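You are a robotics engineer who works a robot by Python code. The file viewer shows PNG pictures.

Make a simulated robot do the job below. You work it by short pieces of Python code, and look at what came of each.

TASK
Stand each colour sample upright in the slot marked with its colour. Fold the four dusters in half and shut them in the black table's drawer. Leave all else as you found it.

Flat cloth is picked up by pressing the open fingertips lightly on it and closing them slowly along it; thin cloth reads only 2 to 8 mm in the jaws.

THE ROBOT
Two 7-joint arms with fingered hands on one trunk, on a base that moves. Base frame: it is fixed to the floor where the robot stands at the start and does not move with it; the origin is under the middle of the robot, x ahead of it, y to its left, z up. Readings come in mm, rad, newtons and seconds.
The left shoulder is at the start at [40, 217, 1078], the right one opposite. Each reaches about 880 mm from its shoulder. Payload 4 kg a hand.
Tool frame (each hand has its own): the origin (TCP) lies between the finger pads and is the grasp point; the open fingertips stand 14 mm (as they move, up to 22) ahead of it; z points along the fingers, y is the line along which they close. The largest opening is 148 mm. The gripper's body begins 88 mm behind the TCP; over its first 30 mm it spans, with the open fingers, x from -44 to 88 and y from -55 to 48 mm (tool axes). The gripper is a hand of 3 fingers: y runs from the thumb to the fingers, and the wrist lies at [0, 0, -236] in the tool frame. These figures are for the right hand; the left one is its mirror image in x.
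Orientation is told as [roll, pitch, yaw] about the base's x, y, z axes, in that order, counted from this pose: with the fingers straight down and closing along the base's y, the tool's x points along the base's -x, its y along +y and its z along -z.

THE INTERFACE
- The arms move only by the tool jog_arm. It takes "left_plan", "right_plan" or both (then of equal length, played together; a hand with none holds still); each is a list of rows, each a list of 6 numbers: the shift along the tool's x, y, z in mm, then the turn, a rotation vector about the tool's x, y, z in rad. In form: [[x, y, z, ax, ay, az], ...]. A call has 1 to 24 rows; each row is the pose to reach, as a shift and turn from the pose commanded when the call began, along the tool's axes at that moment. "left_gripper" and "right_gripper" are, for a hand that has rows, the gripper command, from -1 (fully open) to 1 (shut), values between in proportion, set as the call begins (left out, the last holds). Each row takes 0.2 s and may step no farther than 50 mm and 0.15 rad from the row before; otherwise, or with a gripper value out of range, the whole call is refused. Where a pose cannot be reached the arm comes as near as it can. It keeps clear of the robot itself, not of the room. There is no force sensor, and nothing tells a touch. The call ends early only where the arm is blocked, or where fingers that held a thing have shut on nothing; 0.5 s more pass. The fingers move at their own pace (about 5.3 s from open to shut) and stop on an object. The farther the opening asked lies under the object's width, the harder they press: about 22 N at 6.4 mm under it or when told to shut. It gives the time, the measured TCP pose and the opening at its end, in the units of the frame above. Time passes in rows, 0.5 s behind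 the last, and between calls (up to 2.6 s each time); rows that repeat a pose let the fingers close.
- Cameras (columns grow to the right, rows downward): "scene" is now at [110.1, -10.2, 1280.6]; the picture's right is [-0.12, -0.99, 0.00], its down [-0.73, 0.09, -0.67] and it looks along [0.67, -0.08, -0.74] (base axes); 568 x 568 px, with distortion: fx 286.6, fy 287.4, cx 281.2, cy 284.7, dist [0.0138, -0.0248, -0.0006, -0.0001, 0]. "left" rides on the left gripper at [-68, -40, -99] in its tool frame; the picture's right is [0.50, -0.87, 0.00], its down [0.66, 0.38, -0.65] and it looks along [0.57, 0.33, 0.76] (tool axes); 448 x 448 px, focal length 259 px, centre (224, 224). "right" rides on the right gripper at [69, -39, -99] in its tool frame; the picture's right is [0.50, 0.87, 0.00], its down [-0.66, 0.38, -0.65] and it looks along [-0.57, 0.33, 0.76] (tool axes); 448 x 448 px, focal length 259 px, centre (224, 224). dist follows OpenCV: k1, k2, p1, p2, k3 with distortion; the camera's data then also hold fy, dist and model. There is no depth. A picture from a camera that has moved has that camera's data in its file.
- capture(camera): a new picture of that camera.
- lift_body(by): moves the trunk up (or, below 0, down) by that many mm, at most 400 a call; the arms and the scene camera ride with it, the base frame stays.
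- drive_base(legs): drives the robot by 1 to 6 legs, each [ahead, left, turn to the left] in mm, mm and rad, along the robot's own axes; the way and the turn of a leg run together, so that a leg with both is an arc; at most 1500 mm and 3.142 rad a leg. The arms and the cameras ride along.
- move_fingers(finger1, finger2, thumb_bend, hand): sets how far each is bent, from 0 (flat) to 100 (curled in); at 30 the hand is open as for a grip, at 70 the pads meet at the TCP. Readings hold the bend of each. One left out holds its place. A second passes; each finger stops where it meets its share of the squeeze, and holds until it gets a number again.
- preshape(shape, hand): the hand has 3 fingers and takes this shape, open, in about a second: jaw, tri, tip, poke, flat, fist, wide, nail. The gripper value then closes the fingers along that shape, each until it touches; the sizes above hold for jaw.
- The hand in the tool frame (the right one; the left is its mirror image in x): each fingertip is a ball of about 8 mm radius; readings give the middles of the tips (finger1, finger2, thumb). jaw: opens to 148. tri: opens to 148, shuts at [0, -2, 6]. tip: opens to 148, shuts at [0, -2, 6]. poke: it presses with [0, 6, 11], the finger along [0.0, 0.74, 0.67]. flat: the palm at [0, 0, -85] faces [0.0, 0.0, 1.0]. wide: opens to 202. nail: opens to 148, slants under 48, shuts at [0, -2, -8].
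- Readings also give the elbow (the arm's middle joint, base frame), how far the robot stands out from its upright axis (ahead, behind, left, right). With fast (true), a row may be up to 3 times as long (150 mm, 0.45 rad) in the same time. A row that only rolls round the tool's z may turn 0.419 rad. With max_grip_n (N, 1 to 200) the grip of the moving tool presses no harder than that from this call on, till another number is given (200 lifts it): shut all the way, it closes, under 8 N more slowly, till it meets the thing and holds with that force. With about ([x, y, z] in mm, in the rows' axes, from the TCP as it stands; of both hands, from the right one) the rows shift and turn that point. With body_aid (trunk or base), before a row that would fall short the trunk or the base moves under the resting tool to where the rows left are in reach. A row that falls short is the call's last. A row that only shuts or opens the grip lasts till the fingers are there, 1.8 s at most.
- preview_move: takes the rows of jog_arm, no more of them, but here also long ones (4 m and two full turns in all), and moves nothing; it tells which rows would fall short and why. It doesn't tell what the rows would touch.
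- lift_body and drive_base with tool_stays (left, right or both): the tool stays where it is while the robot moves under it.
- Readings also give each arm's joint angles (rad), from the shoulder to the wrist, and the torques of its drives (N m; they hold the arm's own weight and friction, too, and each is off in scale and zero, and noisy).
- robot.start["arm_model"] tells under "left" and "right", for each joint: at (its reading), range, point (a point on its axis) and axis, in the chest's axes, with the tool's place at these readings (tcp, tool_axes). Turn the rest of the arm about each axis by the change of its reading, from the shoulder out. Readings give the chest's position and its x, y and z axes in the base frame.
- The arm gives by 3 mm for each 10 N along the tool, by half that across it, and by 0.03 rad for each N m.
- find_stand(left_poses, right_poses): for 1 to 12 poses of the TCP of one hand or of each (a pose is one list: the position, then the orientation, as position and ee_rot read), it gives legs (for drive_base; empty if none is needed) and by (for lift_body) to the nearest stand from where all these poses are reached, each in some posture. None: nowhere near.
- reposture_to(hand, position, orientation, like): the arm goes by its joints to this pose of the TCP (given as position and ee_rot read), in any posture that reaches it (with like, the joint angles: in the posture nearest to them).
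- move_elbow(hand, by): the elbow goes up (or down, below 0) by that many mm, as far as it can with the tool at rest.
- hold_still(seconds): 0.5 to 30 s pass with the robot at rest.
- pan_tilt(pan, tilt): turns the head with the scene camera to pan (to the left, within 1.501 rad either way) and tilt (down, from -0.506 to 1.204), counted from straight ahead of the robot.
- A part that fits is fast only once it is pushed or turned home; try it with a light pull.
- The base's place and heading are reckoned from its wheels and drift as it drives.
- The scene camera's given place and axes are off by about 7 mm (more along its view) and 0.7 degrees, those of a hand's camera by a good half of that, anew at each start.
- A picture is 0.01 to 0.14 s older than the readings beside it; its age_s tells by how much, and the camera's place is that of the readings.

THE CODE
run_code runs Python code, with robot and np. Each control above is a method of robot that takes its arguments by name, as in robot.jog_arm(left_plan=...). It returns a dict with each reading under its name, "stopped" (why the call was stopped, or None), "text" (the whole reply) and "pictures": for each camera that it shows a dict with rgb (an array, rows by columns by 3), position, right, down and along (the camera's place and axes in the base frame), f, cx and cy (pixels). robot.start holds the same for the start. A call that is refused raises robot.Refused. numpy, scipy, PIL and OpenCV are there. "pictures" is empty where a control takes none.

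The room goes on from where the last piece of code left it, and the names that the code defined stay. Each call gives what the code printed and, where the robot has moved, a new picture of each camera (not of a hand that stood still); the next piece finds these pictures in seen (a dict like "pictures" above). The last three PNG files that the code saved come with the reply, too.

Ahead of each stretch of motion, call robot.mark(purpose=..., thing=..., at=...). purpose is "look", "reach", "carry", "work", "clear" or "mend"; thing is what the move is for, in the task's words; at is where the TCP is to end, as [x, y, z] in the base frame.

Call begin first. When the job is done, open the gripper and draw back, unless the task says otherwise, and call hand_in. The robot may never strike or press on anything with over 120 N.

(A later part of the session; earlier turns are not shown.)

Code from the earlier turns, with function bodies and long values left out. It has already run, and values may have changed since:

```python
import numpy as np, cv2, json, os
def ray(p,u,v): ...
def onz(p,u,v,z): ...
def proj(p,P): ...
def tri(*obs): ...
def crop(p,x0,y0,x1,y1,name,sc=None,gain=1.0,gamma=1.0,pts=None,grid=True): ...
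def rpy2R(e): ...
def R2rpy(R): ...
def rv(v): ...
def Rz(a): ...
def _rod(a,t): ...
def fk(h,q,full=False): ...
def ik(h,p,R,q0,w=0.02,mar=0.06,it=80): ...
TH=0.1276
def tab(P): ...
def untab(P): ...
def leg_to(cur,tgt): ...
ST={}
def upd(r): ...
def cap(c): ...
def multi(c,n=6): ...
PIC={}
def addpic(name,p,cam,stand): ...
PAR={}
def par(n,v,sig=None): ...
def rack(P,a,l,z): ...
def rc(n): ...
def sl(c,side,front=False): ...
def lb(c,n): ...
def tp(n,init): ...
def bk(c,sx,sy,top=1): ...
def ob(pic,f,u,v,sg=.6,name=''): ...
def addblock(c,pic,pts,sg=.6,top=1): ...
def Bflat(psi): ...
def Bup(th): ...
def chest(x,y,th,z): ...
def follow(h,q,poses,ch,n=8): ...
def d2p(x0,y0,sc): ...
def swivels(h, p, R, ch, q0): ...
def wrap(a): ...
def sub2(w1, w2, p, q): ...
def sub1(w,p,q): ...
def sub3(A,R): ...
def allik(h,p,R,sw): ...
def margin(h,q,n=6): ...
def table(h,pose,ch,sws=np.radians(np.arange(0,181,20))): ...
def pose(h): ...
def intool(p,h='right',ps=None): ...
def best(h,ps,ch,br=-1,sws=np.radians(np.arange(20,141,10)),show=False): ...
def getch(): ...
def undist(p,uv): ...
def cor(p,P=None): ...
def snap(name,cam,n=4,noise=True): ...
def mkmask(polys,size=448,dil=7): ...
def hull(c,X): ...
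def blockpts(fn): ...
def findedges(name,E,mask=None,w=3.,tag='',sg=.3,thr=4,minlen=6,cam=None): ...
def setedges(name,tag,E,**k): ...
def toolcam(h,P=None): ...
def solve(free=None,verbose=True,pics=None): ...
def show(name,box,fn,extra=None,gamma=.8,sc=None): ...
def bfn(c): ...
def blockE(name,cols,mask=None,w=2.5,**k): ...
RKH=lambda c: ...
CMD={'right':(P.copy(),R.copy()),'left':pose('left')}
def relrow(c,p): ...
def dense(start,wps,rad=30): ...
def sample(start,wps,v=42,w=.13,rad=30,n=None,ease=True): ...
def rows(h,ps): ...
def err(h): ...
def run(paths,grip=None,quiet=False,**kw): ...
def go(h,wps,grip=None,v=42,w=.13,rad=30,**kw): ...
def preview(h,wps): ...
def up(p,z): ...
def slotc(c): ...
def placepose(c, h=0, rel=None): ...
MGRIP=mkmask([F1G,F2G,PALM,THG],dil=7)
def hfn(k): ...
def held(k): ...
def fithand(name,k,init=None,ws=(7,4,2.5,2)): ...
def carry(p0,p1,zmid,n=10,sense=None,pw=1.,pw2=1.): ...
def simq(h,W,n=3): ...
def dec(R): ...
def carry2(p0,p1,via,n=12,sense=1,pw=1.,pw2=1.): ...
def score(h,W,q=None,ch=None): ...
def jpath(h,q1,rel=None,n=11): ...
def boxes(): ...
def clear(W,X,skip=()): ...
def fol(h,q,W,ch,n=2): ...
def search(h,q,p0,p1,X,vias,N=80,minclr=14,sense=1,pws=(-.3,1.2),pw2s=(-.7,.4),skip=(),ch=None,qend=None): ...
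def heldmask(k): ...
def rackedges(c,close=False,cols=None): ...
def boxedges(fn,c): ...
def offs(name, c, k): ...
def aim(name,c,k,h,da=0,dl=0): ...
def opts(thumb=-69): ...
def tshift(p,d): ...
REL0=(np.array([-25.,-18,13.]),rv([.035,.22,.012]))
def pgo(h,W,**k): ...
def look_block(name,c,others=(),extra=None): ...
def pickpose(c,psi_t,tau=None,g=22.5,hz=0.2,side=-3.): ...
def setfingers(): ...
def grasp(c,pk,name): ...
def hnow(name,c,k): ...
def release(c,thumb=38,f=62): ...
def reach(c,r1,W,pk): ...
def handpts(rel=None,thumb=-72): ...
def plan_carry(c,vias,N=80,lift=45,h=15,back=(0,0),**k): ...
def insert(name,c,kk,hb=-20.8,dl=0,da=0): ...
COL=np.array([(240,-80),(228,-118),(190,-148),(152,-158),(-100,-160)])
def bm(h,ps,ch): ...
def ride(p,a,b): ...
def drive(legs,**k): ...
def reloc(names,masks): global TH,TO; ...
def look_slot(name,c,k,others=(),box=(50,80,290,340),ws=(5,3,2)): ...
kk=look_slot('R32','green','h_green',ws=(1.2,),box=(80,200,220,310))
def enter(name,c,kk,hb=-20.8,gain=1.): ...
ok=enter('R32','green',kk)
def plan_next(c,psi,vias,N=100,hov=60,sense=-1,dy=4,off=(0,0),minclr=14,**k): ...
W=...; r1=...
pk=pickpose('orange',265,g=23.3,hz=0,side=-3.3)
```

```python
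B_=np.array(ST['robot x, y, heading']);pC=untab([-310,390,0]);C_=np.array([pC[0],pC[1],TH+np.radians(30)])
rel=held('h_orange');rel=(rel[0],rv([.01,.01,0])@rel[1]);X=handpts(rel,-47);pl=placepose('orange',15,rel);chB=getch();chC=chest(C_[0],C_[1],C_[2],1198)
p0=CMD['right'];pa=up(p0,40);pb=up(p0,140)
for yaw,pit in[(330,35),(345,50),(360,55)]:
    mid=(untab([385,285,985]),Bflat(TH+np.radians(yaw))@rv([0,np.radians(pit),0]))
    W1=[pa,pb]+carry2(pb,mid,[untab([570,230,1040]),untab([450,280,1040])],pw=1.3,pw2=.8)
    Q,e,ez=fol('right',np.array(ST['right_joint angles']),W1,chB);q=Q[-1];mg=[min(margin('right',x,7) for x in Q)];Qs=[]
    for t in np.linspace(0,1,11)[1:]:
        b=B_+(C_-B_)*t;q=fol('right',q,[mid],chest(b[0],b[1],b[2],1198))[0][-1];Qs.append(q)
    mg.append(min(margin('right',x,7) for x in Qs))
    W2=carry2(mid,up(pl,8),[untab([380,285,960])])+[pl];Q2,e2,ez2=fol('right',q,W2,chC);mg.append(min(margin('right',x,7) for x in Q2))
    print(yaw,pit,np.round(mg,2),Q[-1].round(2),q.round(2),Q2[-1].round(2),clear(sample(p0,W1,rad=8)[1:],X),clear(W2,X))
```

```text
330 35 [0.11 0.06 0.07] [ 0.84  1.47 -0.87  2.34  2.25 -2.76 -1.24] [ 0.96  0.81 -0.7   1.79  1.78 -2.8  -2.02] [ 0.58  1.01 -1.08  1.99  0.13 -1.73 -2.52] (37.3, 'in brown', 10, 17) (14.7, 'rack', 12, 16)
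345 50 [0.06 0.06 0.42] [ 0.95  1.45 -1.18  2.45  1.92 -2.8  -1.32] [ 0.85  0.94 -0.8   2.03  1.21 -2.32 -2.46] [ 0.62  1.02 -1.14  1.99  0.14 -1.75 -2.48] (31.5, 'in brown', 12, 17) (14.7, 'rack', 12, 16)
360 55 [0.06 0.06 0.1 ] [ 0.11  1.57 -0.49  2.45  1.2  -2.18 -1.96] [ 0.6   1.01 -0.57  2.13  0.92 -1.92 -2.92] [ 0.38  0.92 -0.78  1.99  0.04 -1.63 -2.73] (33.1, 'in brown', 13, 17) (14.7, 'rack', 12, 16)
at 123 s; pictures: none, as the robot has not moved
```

```python
opt={}
for yaw,pit,a in[(280,-12,420),(300,0,400),(300,0,360),(320,10,400),(290,15,400)]:
    mid=(untab([a,270,985]),Bflat(TH+np.radians(yaw))@rv([0,np.radians(pit),0]))
    W1=[pa,pb]+carry2(pb,mid,[untab([570,225,1020]),untab([470,260,1010])],pw=1.3,pw2=.8)
    Q,e,ez=fol('right',np.array(ST['right_joint angles']),W1,chB);q=Q[-1];mg=[min(margin('right',x,7) for x in Q)];Qs=[]
    for t in np.linspace(0,1,11)[1:]:
        b=B_+(C_-B_)*t;q=fol('right',q,[mid],chest(b[0],b[1],b[2],1198))[0][-1];Qs.append(q)
    mg.append(min(margin('right',x,7) for x in Qs))
    W2=carry2(mid,up(pl,8),[untab([375,280,975])],pw2=.8)+[pl];Q2,e2,ez2=fol('right',q,W2,chC);mg.append(min(margin('right',x,7) for x in Q2))
    print(yaw,pit,a,np.round(mg,2),Q[-1].round(2),q.round(2),Q2[-1].round(2),clear(sample(p0,W1,rad=8)[1:],X),clear(W2[:-1],X));opt[(yaw,pit,a)]=(W1,mid)
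```

```text
280 -12 420 [0.49 0.49 0.23] [ 0.7   1.85 -0.89  1.82  2.28 -1.41 -1.9 ] [ 1.22  0.83 -0.68  0.99  2.1  -2.38 -1.89] [ 0.69  1.03 -1.23  1.99  0.17 -1.77 -2.42] (33.3, 'in brown', 8, 35) (16.4, 'in red', 11, 4)
300 0 400 [0.53 0.21 0.07] [ 0.68  1.75 -0.75  1.93  2.22 -1.76 -1.87] [ 1.18  0.81 -0.67  1.18  2.16 -2.65 -1.9 ] [ 0.54  1.   -1.02  1.99  0.11 -1.71 -2.56] (37.2, 'in brown', 7, 29) (16.4, 'in red', 11, 4)
300 0 360 [0.42 0.21 0.06] [ 0.67  1.81 -0.78  2.09  2.2  -1.68 -1.79] [ 1.12  0.91 -0.72  1.42  2.31 -2.66 -1.72] [ 0.54  1.   -1.02  1.99  0.11 -1.71 -2.55] (41.1, 'in brown', 6, 17) (16.4, 'in red', 11, 4)
320 10 400 [0.47 0.16 0.14] [ 0.69  1.69 -0.72  2.04  2.13 -1.95 -1.97] [ 1.12  0.81 -0.66  1.36  2.06 -2.7  -2.13] [ 0.47  0.97 -0.91  1.99  0.08 -1.68 -2.62] (34.6, 'in brown', 8, 17) (16.4, 'in red', 11, 4)
290 15 400 [0.48 0.06 0.06] [ 0.72  1.55 -0.65  1.97  2.35 -2.39 -1.18] [ 1.23  0.78 -0.85  1.27  2.16 -2.8  -1.51] [ 0.72  1.04 -1.27  1.99  0.18 -1.78 -2.4 ] (22.1, 'in brown', 7, 17) (16.4, 'in red', 11, 4)
at 123 s; pictures: none, as the robot has not moved
```

```python
W1,mid=opt[(280,-12,420)];leg=leg_to(B_,C_);print(leg)
for t in np.linspace(0,1,6):
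    th=leg[2]*t;V=np.array([[np.sin(th),-(1-np.cos(th))],[1-np.cos(th),np.sin(th)]])/leg[2];xy=B_[:2]+Rz(B_[2])[:2,:2]@V@leg[:2];ph=B_[2]+th-TH
    print(round(35-tab([*xy,0])[0]-(COL@[np.cos(ph),-np.sin(ph)]).max()),end=' ')
robot.mark(purpose='carry',thing='orange colour sample',at=placepose('orange',-21.5,rel)[0].round().tolist())
if pgo('right',W1,w=.145,rad=14):
    r=upd(robot.drive_base(legs=[leg],tool_stays='right'));print(ST['robot x, y, heading'],C_,ST['time'],err('right'),ST['right_joint angles'])
    CMD['right']=pose('right');CMD['left']=pose('left');REF=4
    R35=snap('R35','right',noise=False);S35=snap('S35','scene',noise=False)
    fithand('R35','h_orange',ws=(4,2))
    reloc(['R35','S35'],[MGRIP|heldmask('h_orange'),None])
    show('R35',(0,0,448,448),'a.png');show('S35',(180,260,400,420),'b.png')
```

```text
[3.2723774289008136, 127.60297843397785, -0.4956337133989691]
34 47 57 67 78 89 right t 125.6 pos [1223.4, -784.4, 984.5] err [ 0.382  0.611  0.43   0.005 -0.006  0.   ] w 46.6 q [ 0.64  1.89 -0.88  1.84  2.29 -1.35 -1.94] chestz 1197.7
[484.9, -755.1, 0.653] [ 484.67  -754.987    0.647] 130.2 [ 0.045 -3.301  1.115  0.002 -0.002 -0.009] [1.199, 0.852, -0.646, 1.038, 2.121, -2.4, -1.857]
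h_orange 6 [-23.128 -17.125  14.717   0.03    0.237  -0.007] [ 1.7 13.6 -0.4] +- [0.282 0.093 0.398 0.006 0.004 0.003]
rack shift [ 1.864 -0.179  0.002] [0.094 0.091 0.001]
at 130 s; pictures: scene, right, left, a.png, b.png
```

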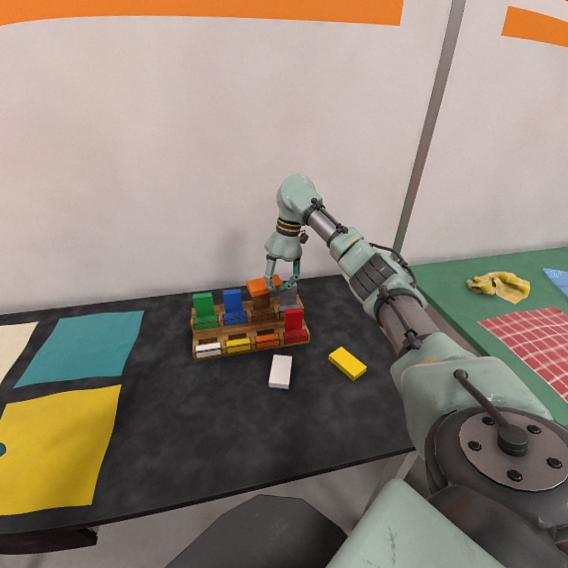

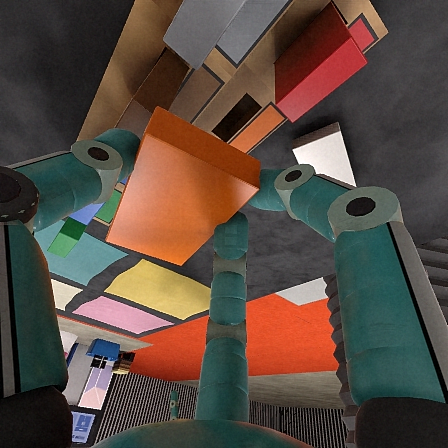

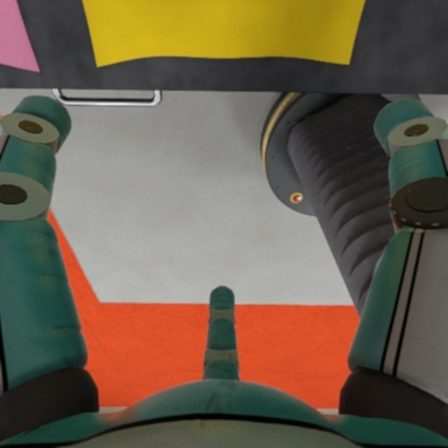

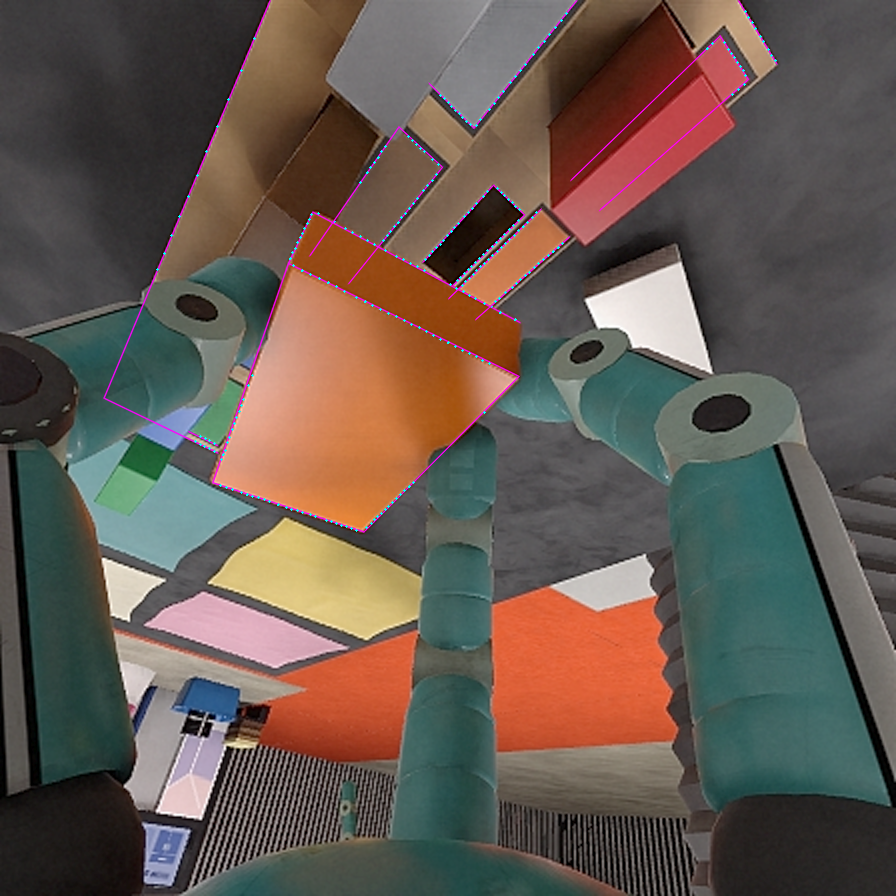

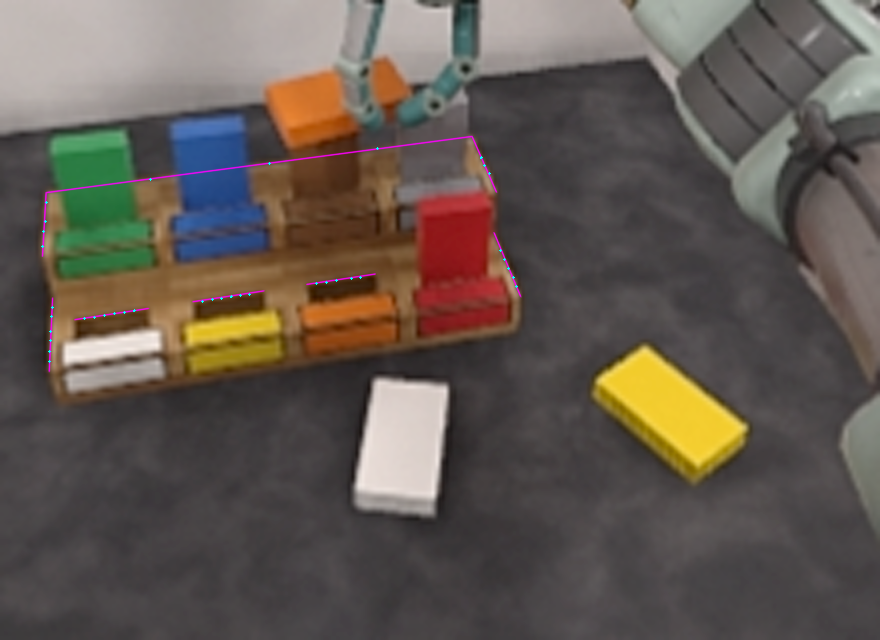

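```python
rel=held('h_orange');rel=(rel[0],rv([0,-.008,0])@rel[1]);X=handpts(rel,-47);pl=placepose('orange',9,rel)
print(clear([placepose('orange',-21,rel)],handpts(None,-47),skip=['rack']),clear([placepose('orange',-21,rel)],handpts(None,-47),skip=['rack','in red']))
W,inf=search('right',np.array(ST['right_joint angles']),CMD['right'],up(pl,22),X,[[(360,400),(260,300),(960,1000)]],N=60,minclr=18,pws=(-.3,.7),pw2s=(-.5,.3))
if pgo('right',W+[pl],w=.145,rad=8): kk=look_slot('R36','orange','h_orange',ws=(3,2))
```

```text
(17.3, 'in red', 0, 4) (30.5, 'white', 0, 7)
60 {'mg': np.float64(0.26), 'e': np.float64(0.1), 'q2': np.float64(1.05), 'L': 63, 'J': np.float64(2.2), 'ez': 1031, 'cl': (20.5, 'in brown', 3, 2), 'via': [array([393., 292., 960.])], 'pw': np.float64(1.65), 'pw2': np.float64(1.23), 'end': array([ 0.61,  1.05, -1.07,  2.05,  0.2 , -1.74, -2.51])}
right t 133.8 pos [1191.8, -768.8, 913.4] err [-0.523 -0.365 -0.88  -0.001 -0.001  0.004] w 46.6 q [ 0.72  1.06 -1.28  2.02  0.19 -1.77 -2.36] chestz 1198.1
h_orange_R36 6 [-22.461 -17.349  13.319   0.043   0.242   0.001] [ 2.5 13.9  0. ] +- [0.291 0.086 0.401 0.006 0.004 0.002]
R36 edges 14 n [ 0.562 -0.718  0.079  0.001 -0.001 -0.   ] +- [0.25  0.292 0.243] 
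 offset a,l,h [-1.092  0.754  9.887] turn [ 0.69  -0.759  0.645]
at 134 s; pictures: scene, right, a.png
```

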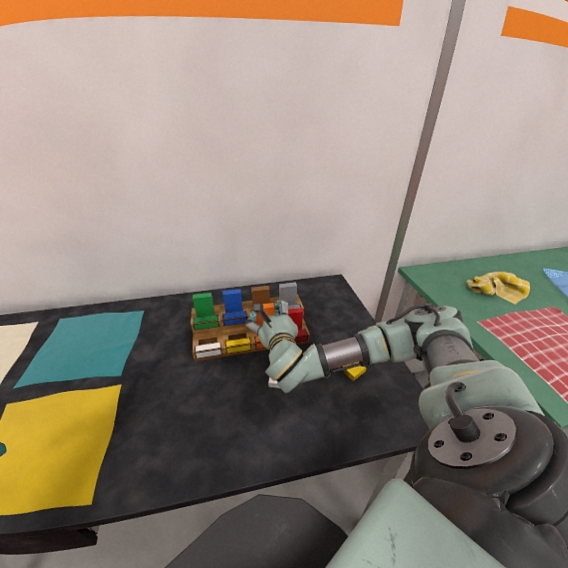

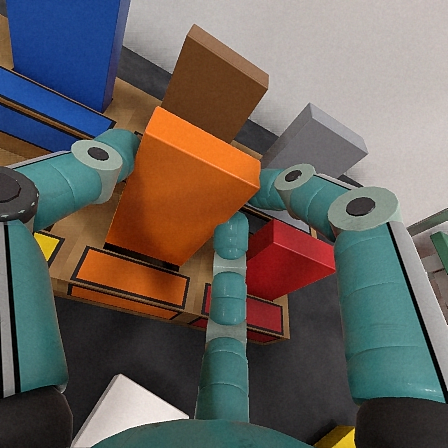

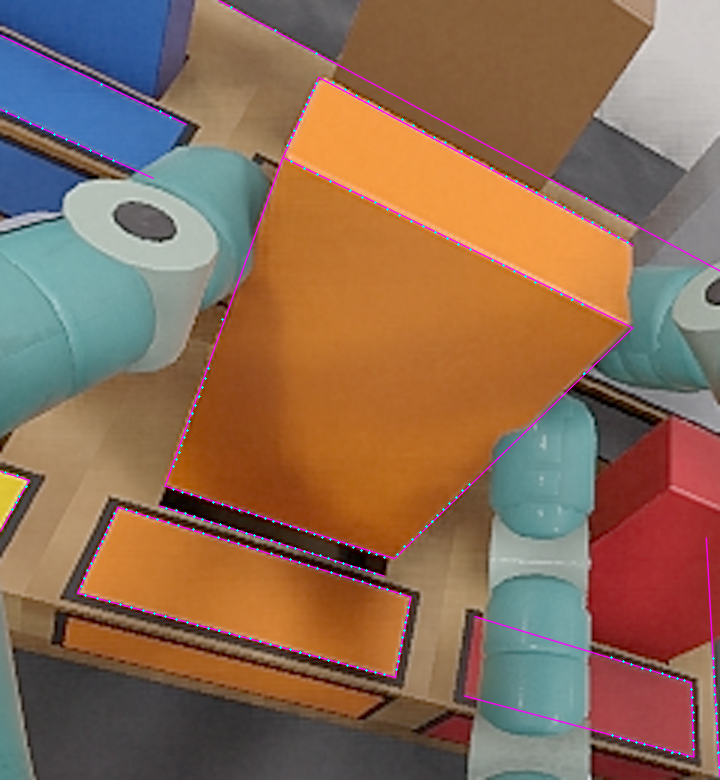

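```python
def seat(c,name,kk,thumb=38):
    go('right',[aim(name,c,kk,2.2)],v=12)
    n2=name+'m';k2=look_slot(n2,c,'h_'+c,ws=(1.3,),box=(80,200,220,310));o,a=offs(n2,c,k2)[:2]
    if np.abs(o[:2]).max()>1.3 or np.abs(a).max()>1.3 or o[2]<.5: print('CHECK');return False
    if not enter(n2,c,k2):return False
    release(c,thumb);return True
ok=seat('orange','R36',kk)
if ok: r1,W,pk=plan_next('yellow',206,[[(300,360),(200,300),(890,960)],[(240,300),(80,180),(870,940)]],N=100,dy=5,hov=60,minclr=16)
```

```text
right t 134.7 pos [1193.4, -768.1, 906.6] err [-0.012 -0.656 -1.175 -0.    -0.002  0.001] w 46.6 q [ 0.72  1.05 -1.28  2.    0.21 -1.78 -2.37] chestz 1198.1
h_orange_R36m 6 [-22.32  -17.313  13.129   0.045   0.243   0.001] [ 2.6 14.   0.1] +- [0.298 0.085 0.415 0.006 0.004 0.002]
R36m edges 13 n [ 0.751 -0.507 -0.27   0.001 -0.     0.   ] +- [0.238 0.285 0.232] 
 offset a,l,h [-0.339  0.405  2.629] turn [-0.115 -0.017  0.237]
right t 135.8 pos [1194.5, -768.9, 898.2] err [ 0.367 -0.153 -0.575  0.001 -0.002  0.   ] w 46.6 q [ 0.71  1.04 -1.28  1.98  0.18 -1.76 -2.36] chestz 1198.1
h_orange_R36mb 5 [-21.801 -17.749  12.212   0.05    0.247   0.011] [ 2.9 14.2  0.6] +- [0.299 0.14  0.446 0.006 0.004 0.003]
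shift in hand [ 0.519 -0.435 -0.917  0.004  0.004  0.01 ]
right t 136.6 pos [1194.0, -769.3, 883.2] err [ 0.042 -0.199 -1.061 -0.    -0.002  0.001] w 46.6 q [ 0.69  1.02 -1.3   1.94  0.15 -1.74 -2.34] chestz 1198.1
[62.0, 62.0, 40.0] [[19.7, 11.1, 6.8], [-19.4, 12.7, 5.7], [-0.6, -69.7, 5.6]] [ 0.26   0.617 -0.979 -0.    -0.002  0.   ]
39 {'mg': np.float64(0.34), 'e': np.float64(0.0), 'q2': np.float64(1.69), 'L': 209, 'J': np.float64(2.9), 'ez': 1063, 'cl': (25.1, 'in red', 0, 0), 'via': [array([322., 232., 891.]), array([264., 143., 876.])], 'pw': np.float64(0.74), 'pw2': np.float64(2.2), 'end': array([ 0.7 ,  1.69, -1.12,  2.09,  1.63, -1.17, -0.66])}
at pick [ 0.67  1.6  -1.24  2.01  1.46 -1.03 -0.65] 0.0 clear (22.9, 'in orange', 0, 2) (102.3, 'white', 0, 7)
at 138 s; pictures: scene, right, a.png
```

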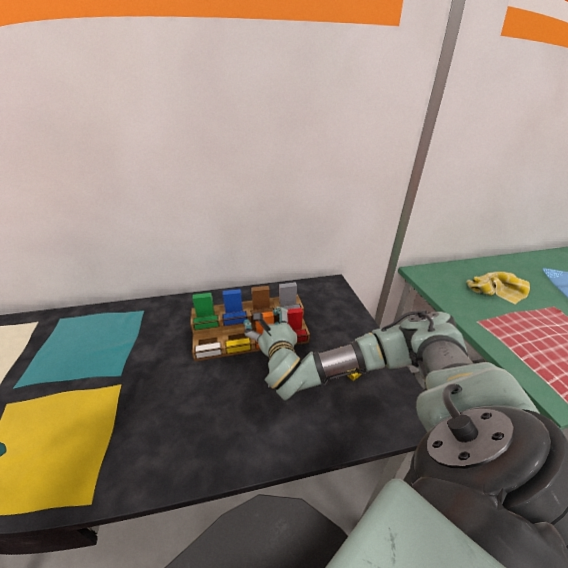

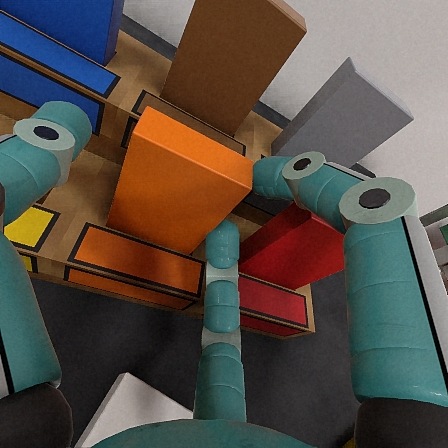

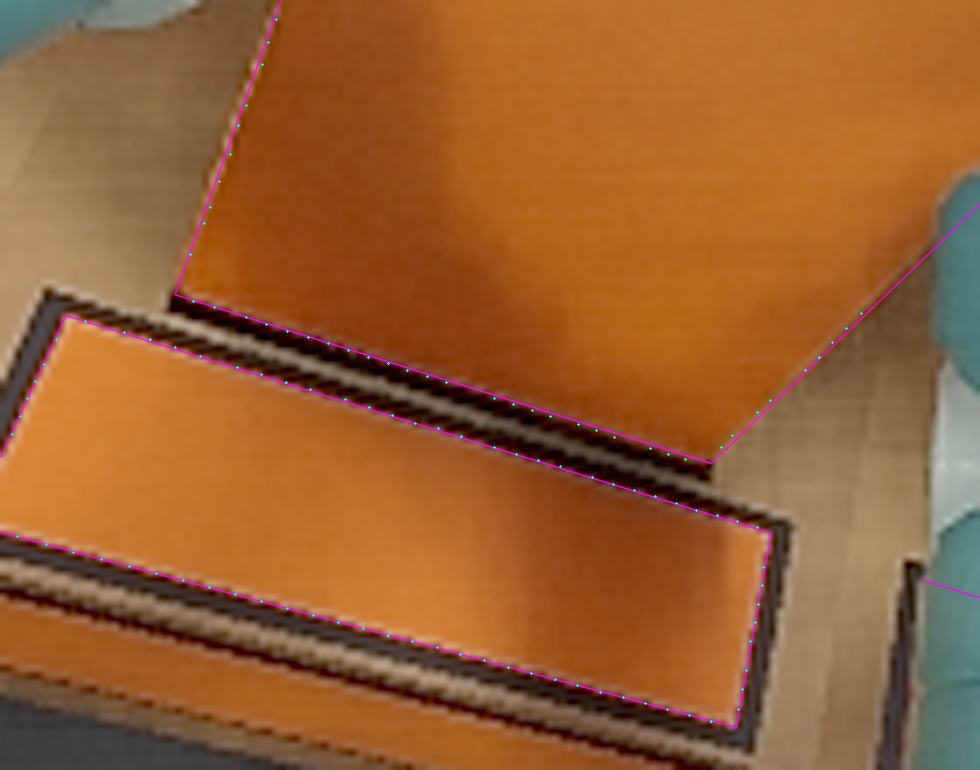

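```python
if reach('yellow',r1,W,pk):
    setfingers();look_block('R37','yellow')
    e=err('right');pk=pickpose('yellow',206,g=24,hz=0,side=-3)
    if np.linalg.norm(pk[0][:2]-CMD['right'][0][:2])<6:
        grasp('yellow',pk,'R38')
        W=plan_carry('yellow',[[(240,320),(130,300),(870,940)],[(300,380),(340,400),(920,970)]],N=120,minclr=20,lift=40,h=9,pws=(0,1.1),pw2s=(-.7,.2))
```

```text
right t 144.3 pos [1055.2, -954.1, 842.9] err [ 0.775 -0.004 -0.059  0.002 -0.004  0.002] w 67.9 q [ 0.66  1.66 -1.17  2.07  1.52 -1.07 -0.65] chestz 1198.1
[66.0, 66.0, 40.0] [[14.5, 7.7, 6.3], [-13.3, 8.1, 6.1], [-0.6, -69.7, 5.6]]
yellow [7] moved [0.349 0.646 0.   ] sd [0.076 0.075 0.002]
n [-0.003 -0.006 -0.024  0.     0.     0.   ]
right t 146.2 pos [1054.1, -953.8, 817.5] err [ 0.429  0.494 -0.804  0.002 -0.002  0.   ] w 62.9 q [ 0.62  1.62 -1.2   2.04  1.44 -1.01 -0.64] chestz 1198.1
46.6 [65.0, 65.0, 50.0] [[13.2, 12.2, 5.5], [-12.9, 11.5, 5.6], [0.5, -47.2, 7.0]] [ 0.33   0.217 -0.987  0.002 -0.002  0.   ]
init [-23.349 -17.675  14.148  -0.002   0.211  -0.   ]
h_yellow 6 [-24.33  -18.784  14.276   0.01    0.209   0.024] [ 0.6 12.   1.4] +- [0.248 0.075 0.344 0.006 0.004 0.002]
tips in block [[39.3, 30.0, -1.0], [13.7, 29.9, -6.3], [25.1, -29.1, -1.8]]
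51 {'mg': np.float64(0.32), 'e': np.float64(0.1), 'q2': np.float64(1.56), 'L': 314, 'J': np.float64(3.4), 'ez': 1056, 'cl': (21.4, 'rack', 11, 21), 'via': [array([309., 275., 911.]), array([337., 364., 952.])], 'pw': np.float64(1.58), 'pw2': np.float64(0.55), 'end': array([ 0.98,  0.87, -1.53,  1.93,  0.38, -1.97, -2.28])}
(8.7, 'rack', 23, 16) 25
at 147 s; pictures: scene, right, a.png
```

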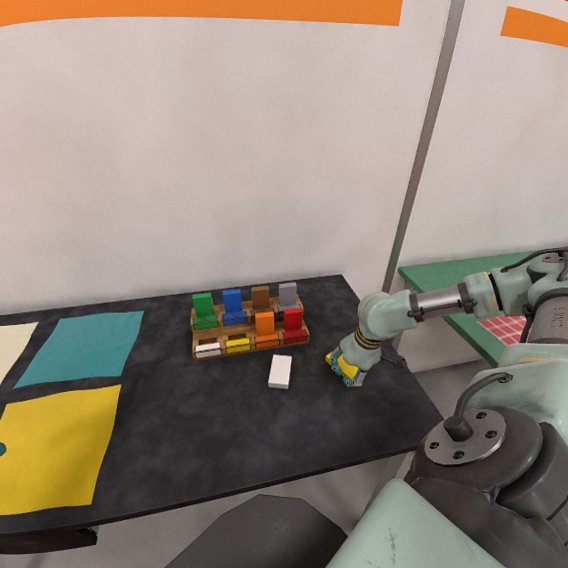

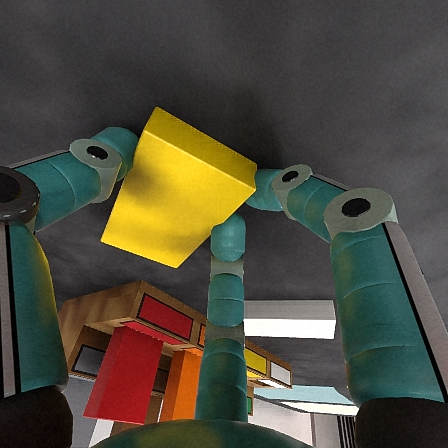

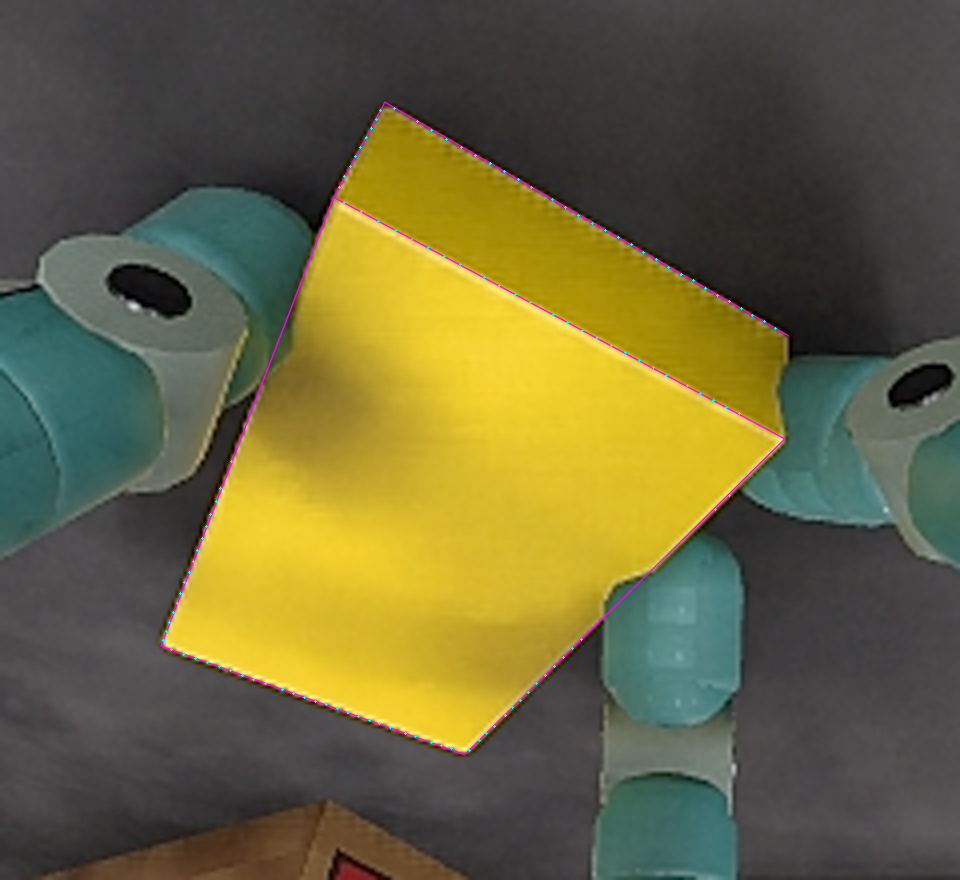

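```python
robot.mark(purpose='carry',thing='yellow colour sample',at=placepose('yellow',-21.5,held('h_yellow'))[0].round().tolist())
if pgo('right',W,w=.149,rad=8): kk=look_slot('R39','yellow','h_yellow',ws=(3,2))
```

```text
right t 153.6 pos [1182.6, -687.9, 915.3] err [-0.082 -0.889 -0.508  0.003 -0.001 -0.003] w 46.6 q [ 1.06  0.87 -1.66  1.93  0.42 -2.   -2.17] chestz 1197.7
h_yellow_R39 6 [-23.566 -17.856  12.655   0.042   0.216   0.025] [ 2.4 12.4  1.5] +- [0.268 0.077 0.371 0.006 0.004 0.002]
R39 edges 15 n [ 0.477 -0.935 -0.223  0.001 -0.001 -0.   ] +- [0.252 0.284 0.249] 
 offset a,l,h [-1.957 -0.53   9.941] turn [0.004 0.496 1.095]
at 154 s; pictures: scene, right, a.png
```

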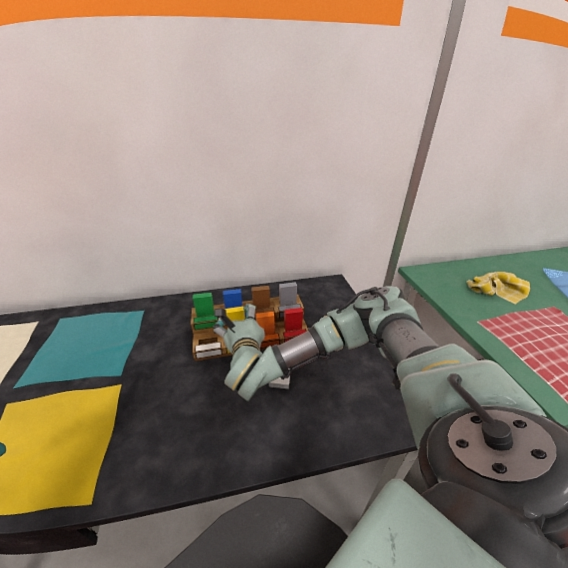

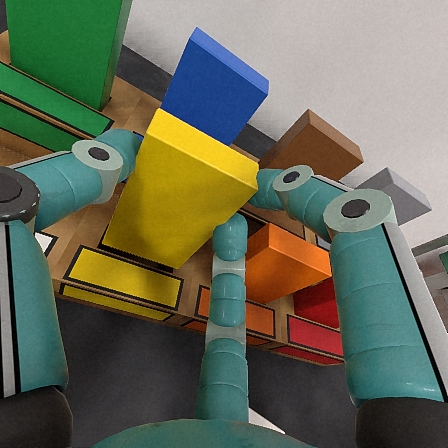

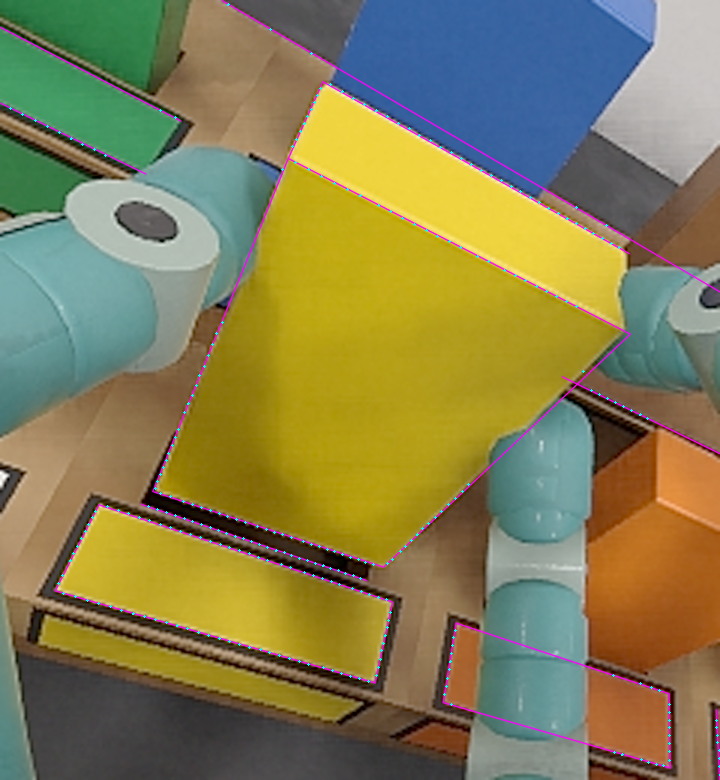

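```python
ok=seat('yellow','R39',kk)
if ok:
    for ps in(341,161): print(ps,clear([pickpose('white',ps)],handpts(None,-70),skip=['table','white']))
    r1,W,pk=plan_next('white',161,[[(290,350),(330,400),(890,960)],[(220,280),(280,340),(870,940)]],N=100,dy=5,hov=60,minclr=16)
```

```text
right t 154.4 pos [1183.2, -687.9, 908.1] err [ 0.406 -0.092 -1.023  0.003 -0.001  0.003] w 46.3 q [ 1.04  0.85 -1.65  1.9   0.41 -2.02 -2.15] chestz 1197.7
h_yellow_R39m 6 [-23.555 -18.111  12.517   0.043   0.212   0.025] [ 2.5 12.1  1.4] +- [0.262 0.079 0.359 0.006 0.004 0.002]
R39m edges 14 n [ 0.559 -0.778  0.01   0.001 -0.001 -0.   ] +- [0.232 0.277 0.238] 
 offset a,l,h [-0.619  0.043  3.151] turn [0.35  0.151 0.135]
right t 155.6 pos [1183.9, -687.6, 898.8] err [ 0.289 -0.353 -0.892  0.005 -0.002  0.003] w 46.3 q [ 1.03  0.84 -1.66  1.88  0.39 -2.   -2.14] chestz 1197.7
h_yellow_R39mb 6 [-23.682 -18.144  12.345   0.048   0.205   0.025] [ 2.8 11.7  1.4] +- [0.291 0.084 0.401 0.006 0.004 0.002]
shift in hand [-0.127 -0.034 -0.172  0.005 -0.007  0.   ]
right t 156.3 pos [1184.2, -687.8, 884.5] err [ 0.838 -0.514 -0.74   0.005 -0.002  0.003] w 46.6 q [ 1.01  0.83 -1.67  1.84  0.36 -1.98 -2.12] chestz 1197.7
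[62.0, 62.0, 41.0] [[19.3, 11.9, 5.8], [-20.3, 13.0, 6.5], [0.8, -67.2, 5.8]] [ 0.883  0.178 -0.913  0.003 -0.002  0.003]
341 (-6.5, 'in red', 0, 10)
161 (56.6, 'rack', 0, 7)
33 {'mg': np.float64(0.45), 'e': np.float64(0.0), 'q2': np.float64(1.11), 'L': 130, 'J': np.float64(4.1), 'ez': 1078, 'cl': (29.0, 'in orange', 7, 5), 'via': [array([299., 373., 918.]), array([249., 291., 886.])], 'pw': np.float64(0.54), 'pw2': np.float64(1.96), 'end': array([ 1.29,  1.04, -1.51,  1.99,  1.75, -1.84,  0.83])}
at pick [ 1.18  1.01 -1.54  1.91  1.57 -1.69  0.77] 0.1 clear (23.3, 'table', 33, 0) (56.6, 'rack', 0, 7)
at 158 s; pictures: scene, right, a.png
```

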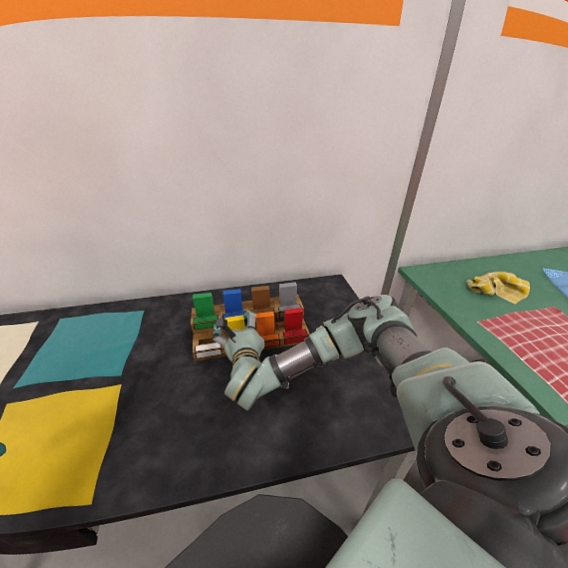

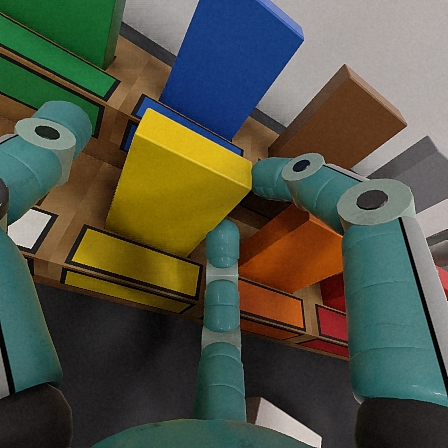

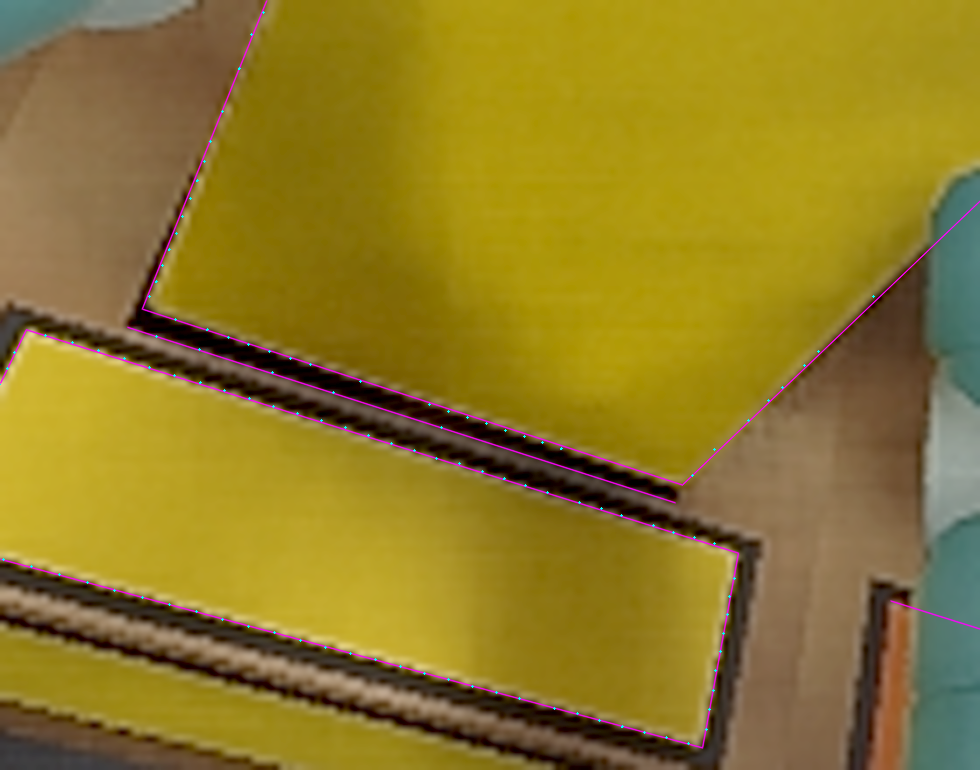

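```python
if reach('white',r1,W,pk):
    setfingers();look_block('R40','white')
    pk=pickpose('white',161,g=23.5,hz=0,side=-3)
    if np.linalg.norm(pk[0][:2]-CMD['right'][0][:2])<6:
        grasp('white',pk,'R41')
        W=plan_carry('white',[[(220,300),(300,400),(870,940)],[(300,380),(420,480),(920,970)]],N=120,minclr=20,lift=40,h=9,pws=(0,1.1),pw2s=(-.7,.2))
```

```text
right hand would fall short: row 15, 16, 17 (row 15: joint 3, 7 at its end (1 is at the shoulder); short by 2.0 mm and 1.798 rad; another posture of the arm reaches the last pose; with body_aid the robot looks for a place from which the rows are in reach)
right fingertips at the last pose, as now bent (base frame): [[1048.0, -737.0, 807.0], [1085.0, -745.0, 815.0], [1050.0, -819.0, 811.0]]
at 158 s; pictures: scene
```

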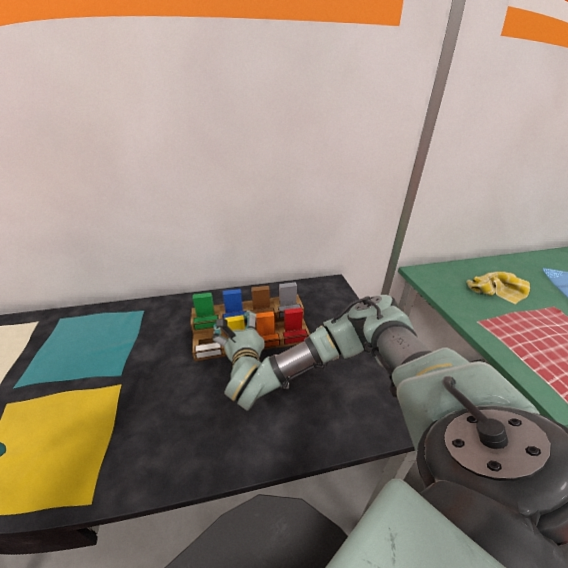

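```python
def rows(h,ps):
    out=[];prev=np.zeros(3)
    for p in ps:
        r=relrow(CMD[h],p);w=r[3:];n=np.linalg.norm(w)
        if n>1e-6:
            w2=w*(n-2*np.pi)/n
            if np.linalg.norm(w2-prev)<np.linalg.norm(w-prev):w=w2
        prev=w;out.append(np.r_[r[:3],w].round(4).tolist())
    return out
if reach('white',r1,W,pk):
    setfingers();look_block('R40','white')
    pk=pickpose('white',161,g=23.5,hz=0,side=-3)
    if np.linalg.norm(pk[0][:2]-CMD['right'][0][:2])<6:
        grasp('white',pk,'R41')
        W=plan_carry('white',[[(220,300),(300,400),(870,940)],[(300,380),(420,480),(920,970)]],N=120,minclr=20,lift=40,h=9,pws=(0,1.1),pw2s=(-.7,.2))
```

```text
right t 165.3 pos [1062.3, -752.3, 843.5] err [ 0.466 -0.007 -0.607 -0.002 -0.002  0.002] w 67.4 q [ 1.26  1.04 -1.56  1.98  1.64 -1.74  0.82] chestz 1196.8
[66.0, 66.0, 41.0] [[12.8, 7.3, 5.9], [-14.4, 7.7, 6.6], [0.8, -67.2, 5.8]]
white [7] moved [-0.41   0.3   -0.007] sd [0.072 0.077 0.002]
n [ 0.005 -0.003 -0.02   0.     0.     0.   ]
right t 168.1 pos [1060.9, -751.7, 817.2] err [ 0.619 -0.083 -0.537 -0.002 -0.001  0.002] w 62.4 q [ 1.2   1.02 -1.57  1.94  1.57 -1.68  0.8 ] chestz 1196.8
46.8 [65.0, 65.0, 51.0] [[14.6, 12.0, 5.1], [-12.9, 12.5, 6.1], [-0.4, -47.8, 7.9]] [ 0.06  -1.9   -0.316  0.001  0.001  0.002]
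init [-22.686 -17.775  13.26   -0.      0.208  -0.002]
h_white 6 [-24.1   -18.549  13.848  -0.003   0.202   0.004] [-0.2 11.6  0.2] +- [0.245 0.073 0.339 0.006 0.004 0.002]
tips in block [[39.8, 30.4, -0.7], [12.6, 31.0, -5.2], [24.3, -29.3, -1.2]]
45 {'mg': np.float64(0.44), 'e': np.float64(0.0), 'q2': np.float64(1.04), 'L': 212, 'J': np.float64(3.7), 'ez': 1099, 'cl': (22.8, 'rack', 11, 21), 'via': [array([268., 385., 883.]), array([339., 436., 961.])], 'pw': np.float64(2.16), 'pw2': np.float64(0.89), 'end': array([ 1.28,  0.63, -1.89,  1.78,  0.64, -2.08, -1.98])}
(8.7, 'rack', 28, 16) 30
at 169 s; pictures: scene, right, a.png
```

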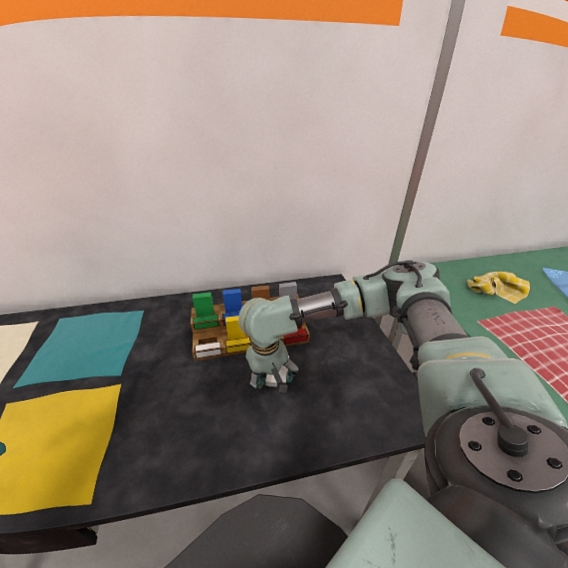

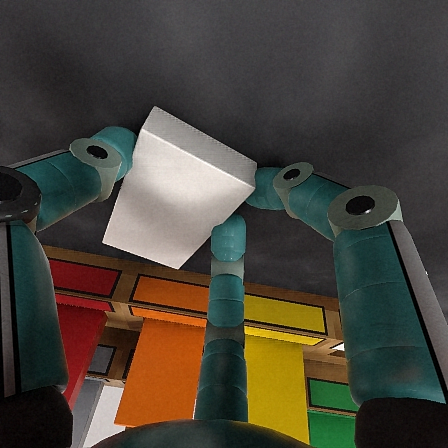

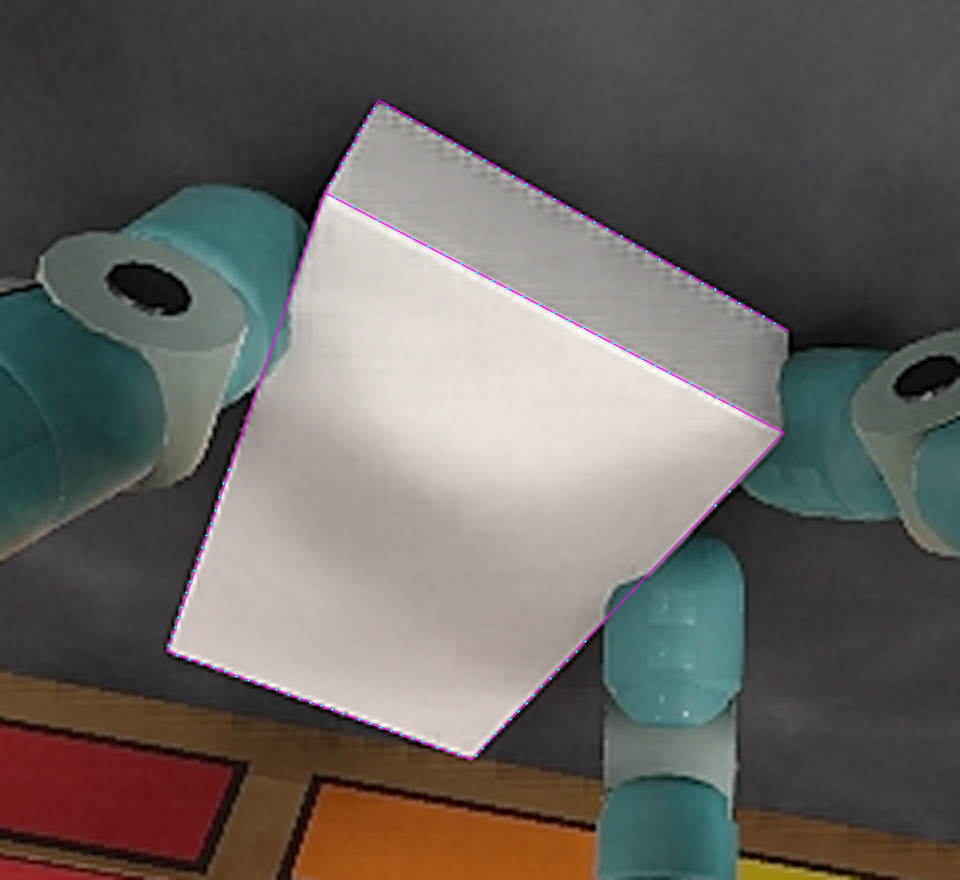

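```python
robot.mark(purpose='carry',thing='white colour sample',at=placepose('white',-21.5,held('h_white'))[0].round().tolist())
if pgo('right',W,w=.149,rad=8): kk=look_slot('R42','white','h_white',ws=(4,2))
```

```text
right t 176.6 pos [1173.1, -608.3, 914.8] err [ 0.22   0.313 -0.265  0.003  0.     0.001] w 46.8 q [ 1.29  0.63 -1.94  1.78  0.65 -2.1  -1.93] chestz 1196.8
h_white_R42 6 [-23.232 -18.41   12.746   0.006   0.231   0.003] [ 0.4 13.2  0.2] +- [0.271 0.075 0.371 0.006 0.004 0.002]
R42 edges 15 n [ 0.082 -0.678 -0.324  0.001 -0.001 -0.001] +- [0.249 0.309 0.266] 
 offset a,l,h [-0.325 -0.823 10.135] turn [-0.065 -0.962 -0.187]
at 177 s; pictures: scene, right, a.png
```

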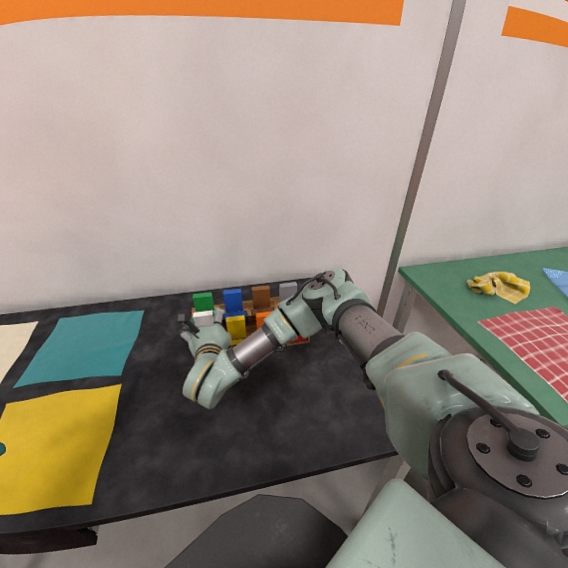

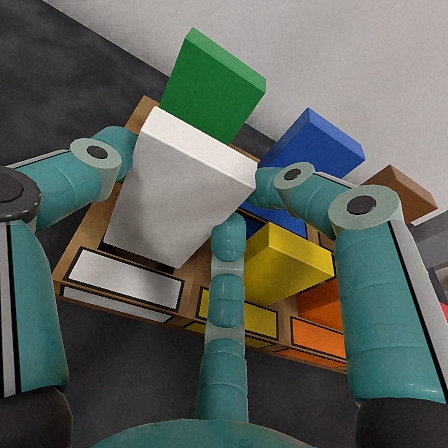

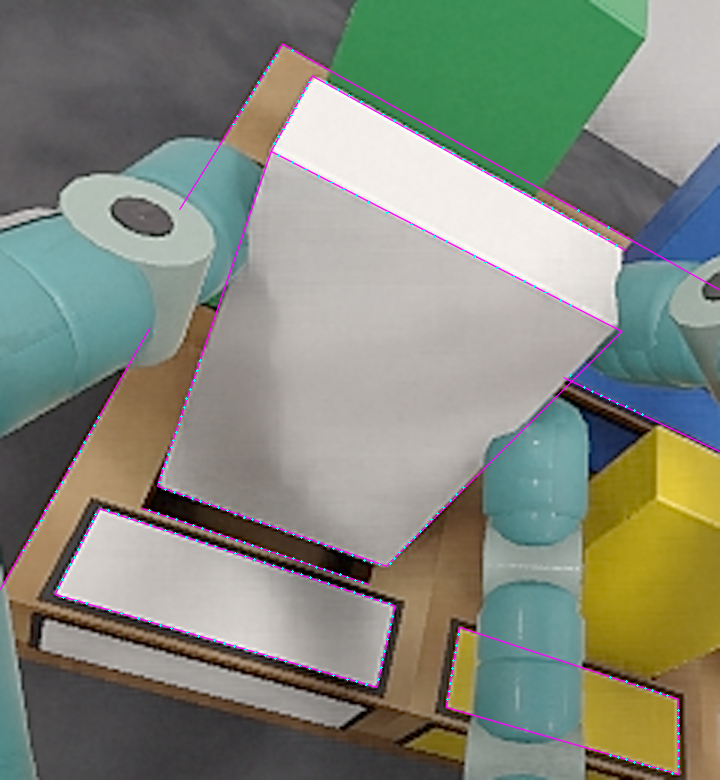

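```python
ok=seat('white','R42',kk)
c=cor(PIC['S26'])
crop(PIC['S26'],0,250,270,510,'b.png',gamma=.7)
print(ST['time'])
```

```text
right t 177.2 pos [1174.4, -607.5, 907.2] err [ 0.396  0.405 -0.493 -0.001 -0.002  0.004] w 46.8 q [ 1.29  0.63 -1.94  1.77  0.65 -2.07 -1.93] chestz 1196.8
h_white_R42m 6 [-23.214 -18.417  12.716   0.006   0.231   0.003] [ 0.3 13.3  0.2] +- [0.27  0.075 0.371 0.006 0.004 0.002]
R42m edges 15 n [ 0.177 -0.83  -0.039  0.002 -0.001 -0.001] +- [0.224 0.206 0.26 ] 
 offset a,l,h [-0.166 -0.047  2.749] turn [ 0.164  0.126 -0.198]
right t 178.4 pos [1174.4, -607.1, 898.0] err [-0.068  0.053 -0.504 -0.001 -0.002  0.004] w 46.8 q [ 1.27  0.62 -1.95  1.75  0.63 -2.05 -1.93] chestz 1196.8
h_white_R42mb 6 [-23.333 -18.485  12.472   0.014   0.224   0.004] [ 0.8 12.8  0.2] +- [0.291 0.081 0.396 0.006 0.004 0.002]
shift in hand [-0.12  -0.068 -0.244  0.009 -0.007  0.   ]
right t 179.2 pos [1174.5, -607.7, 883.8] err [ 0.52   0.264 -0.619 -0.    -0.002  0.004] w 46.8 q [ 1.25  0.6  -1.96  1.71  0.6  -2.03 -1.92] chestz 1196.7
[62.0, 62.0, 39.0] [[19.3, 11.5, 5.8], [-19.7, 12.5, 6.0], [-0.2, -69.6, 5.6]] [ 0.293  0.549 -0.703 -0.    -0.002  0.004]
180.4
at 180 s; pictures: scene, right, a.png, b.png
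```

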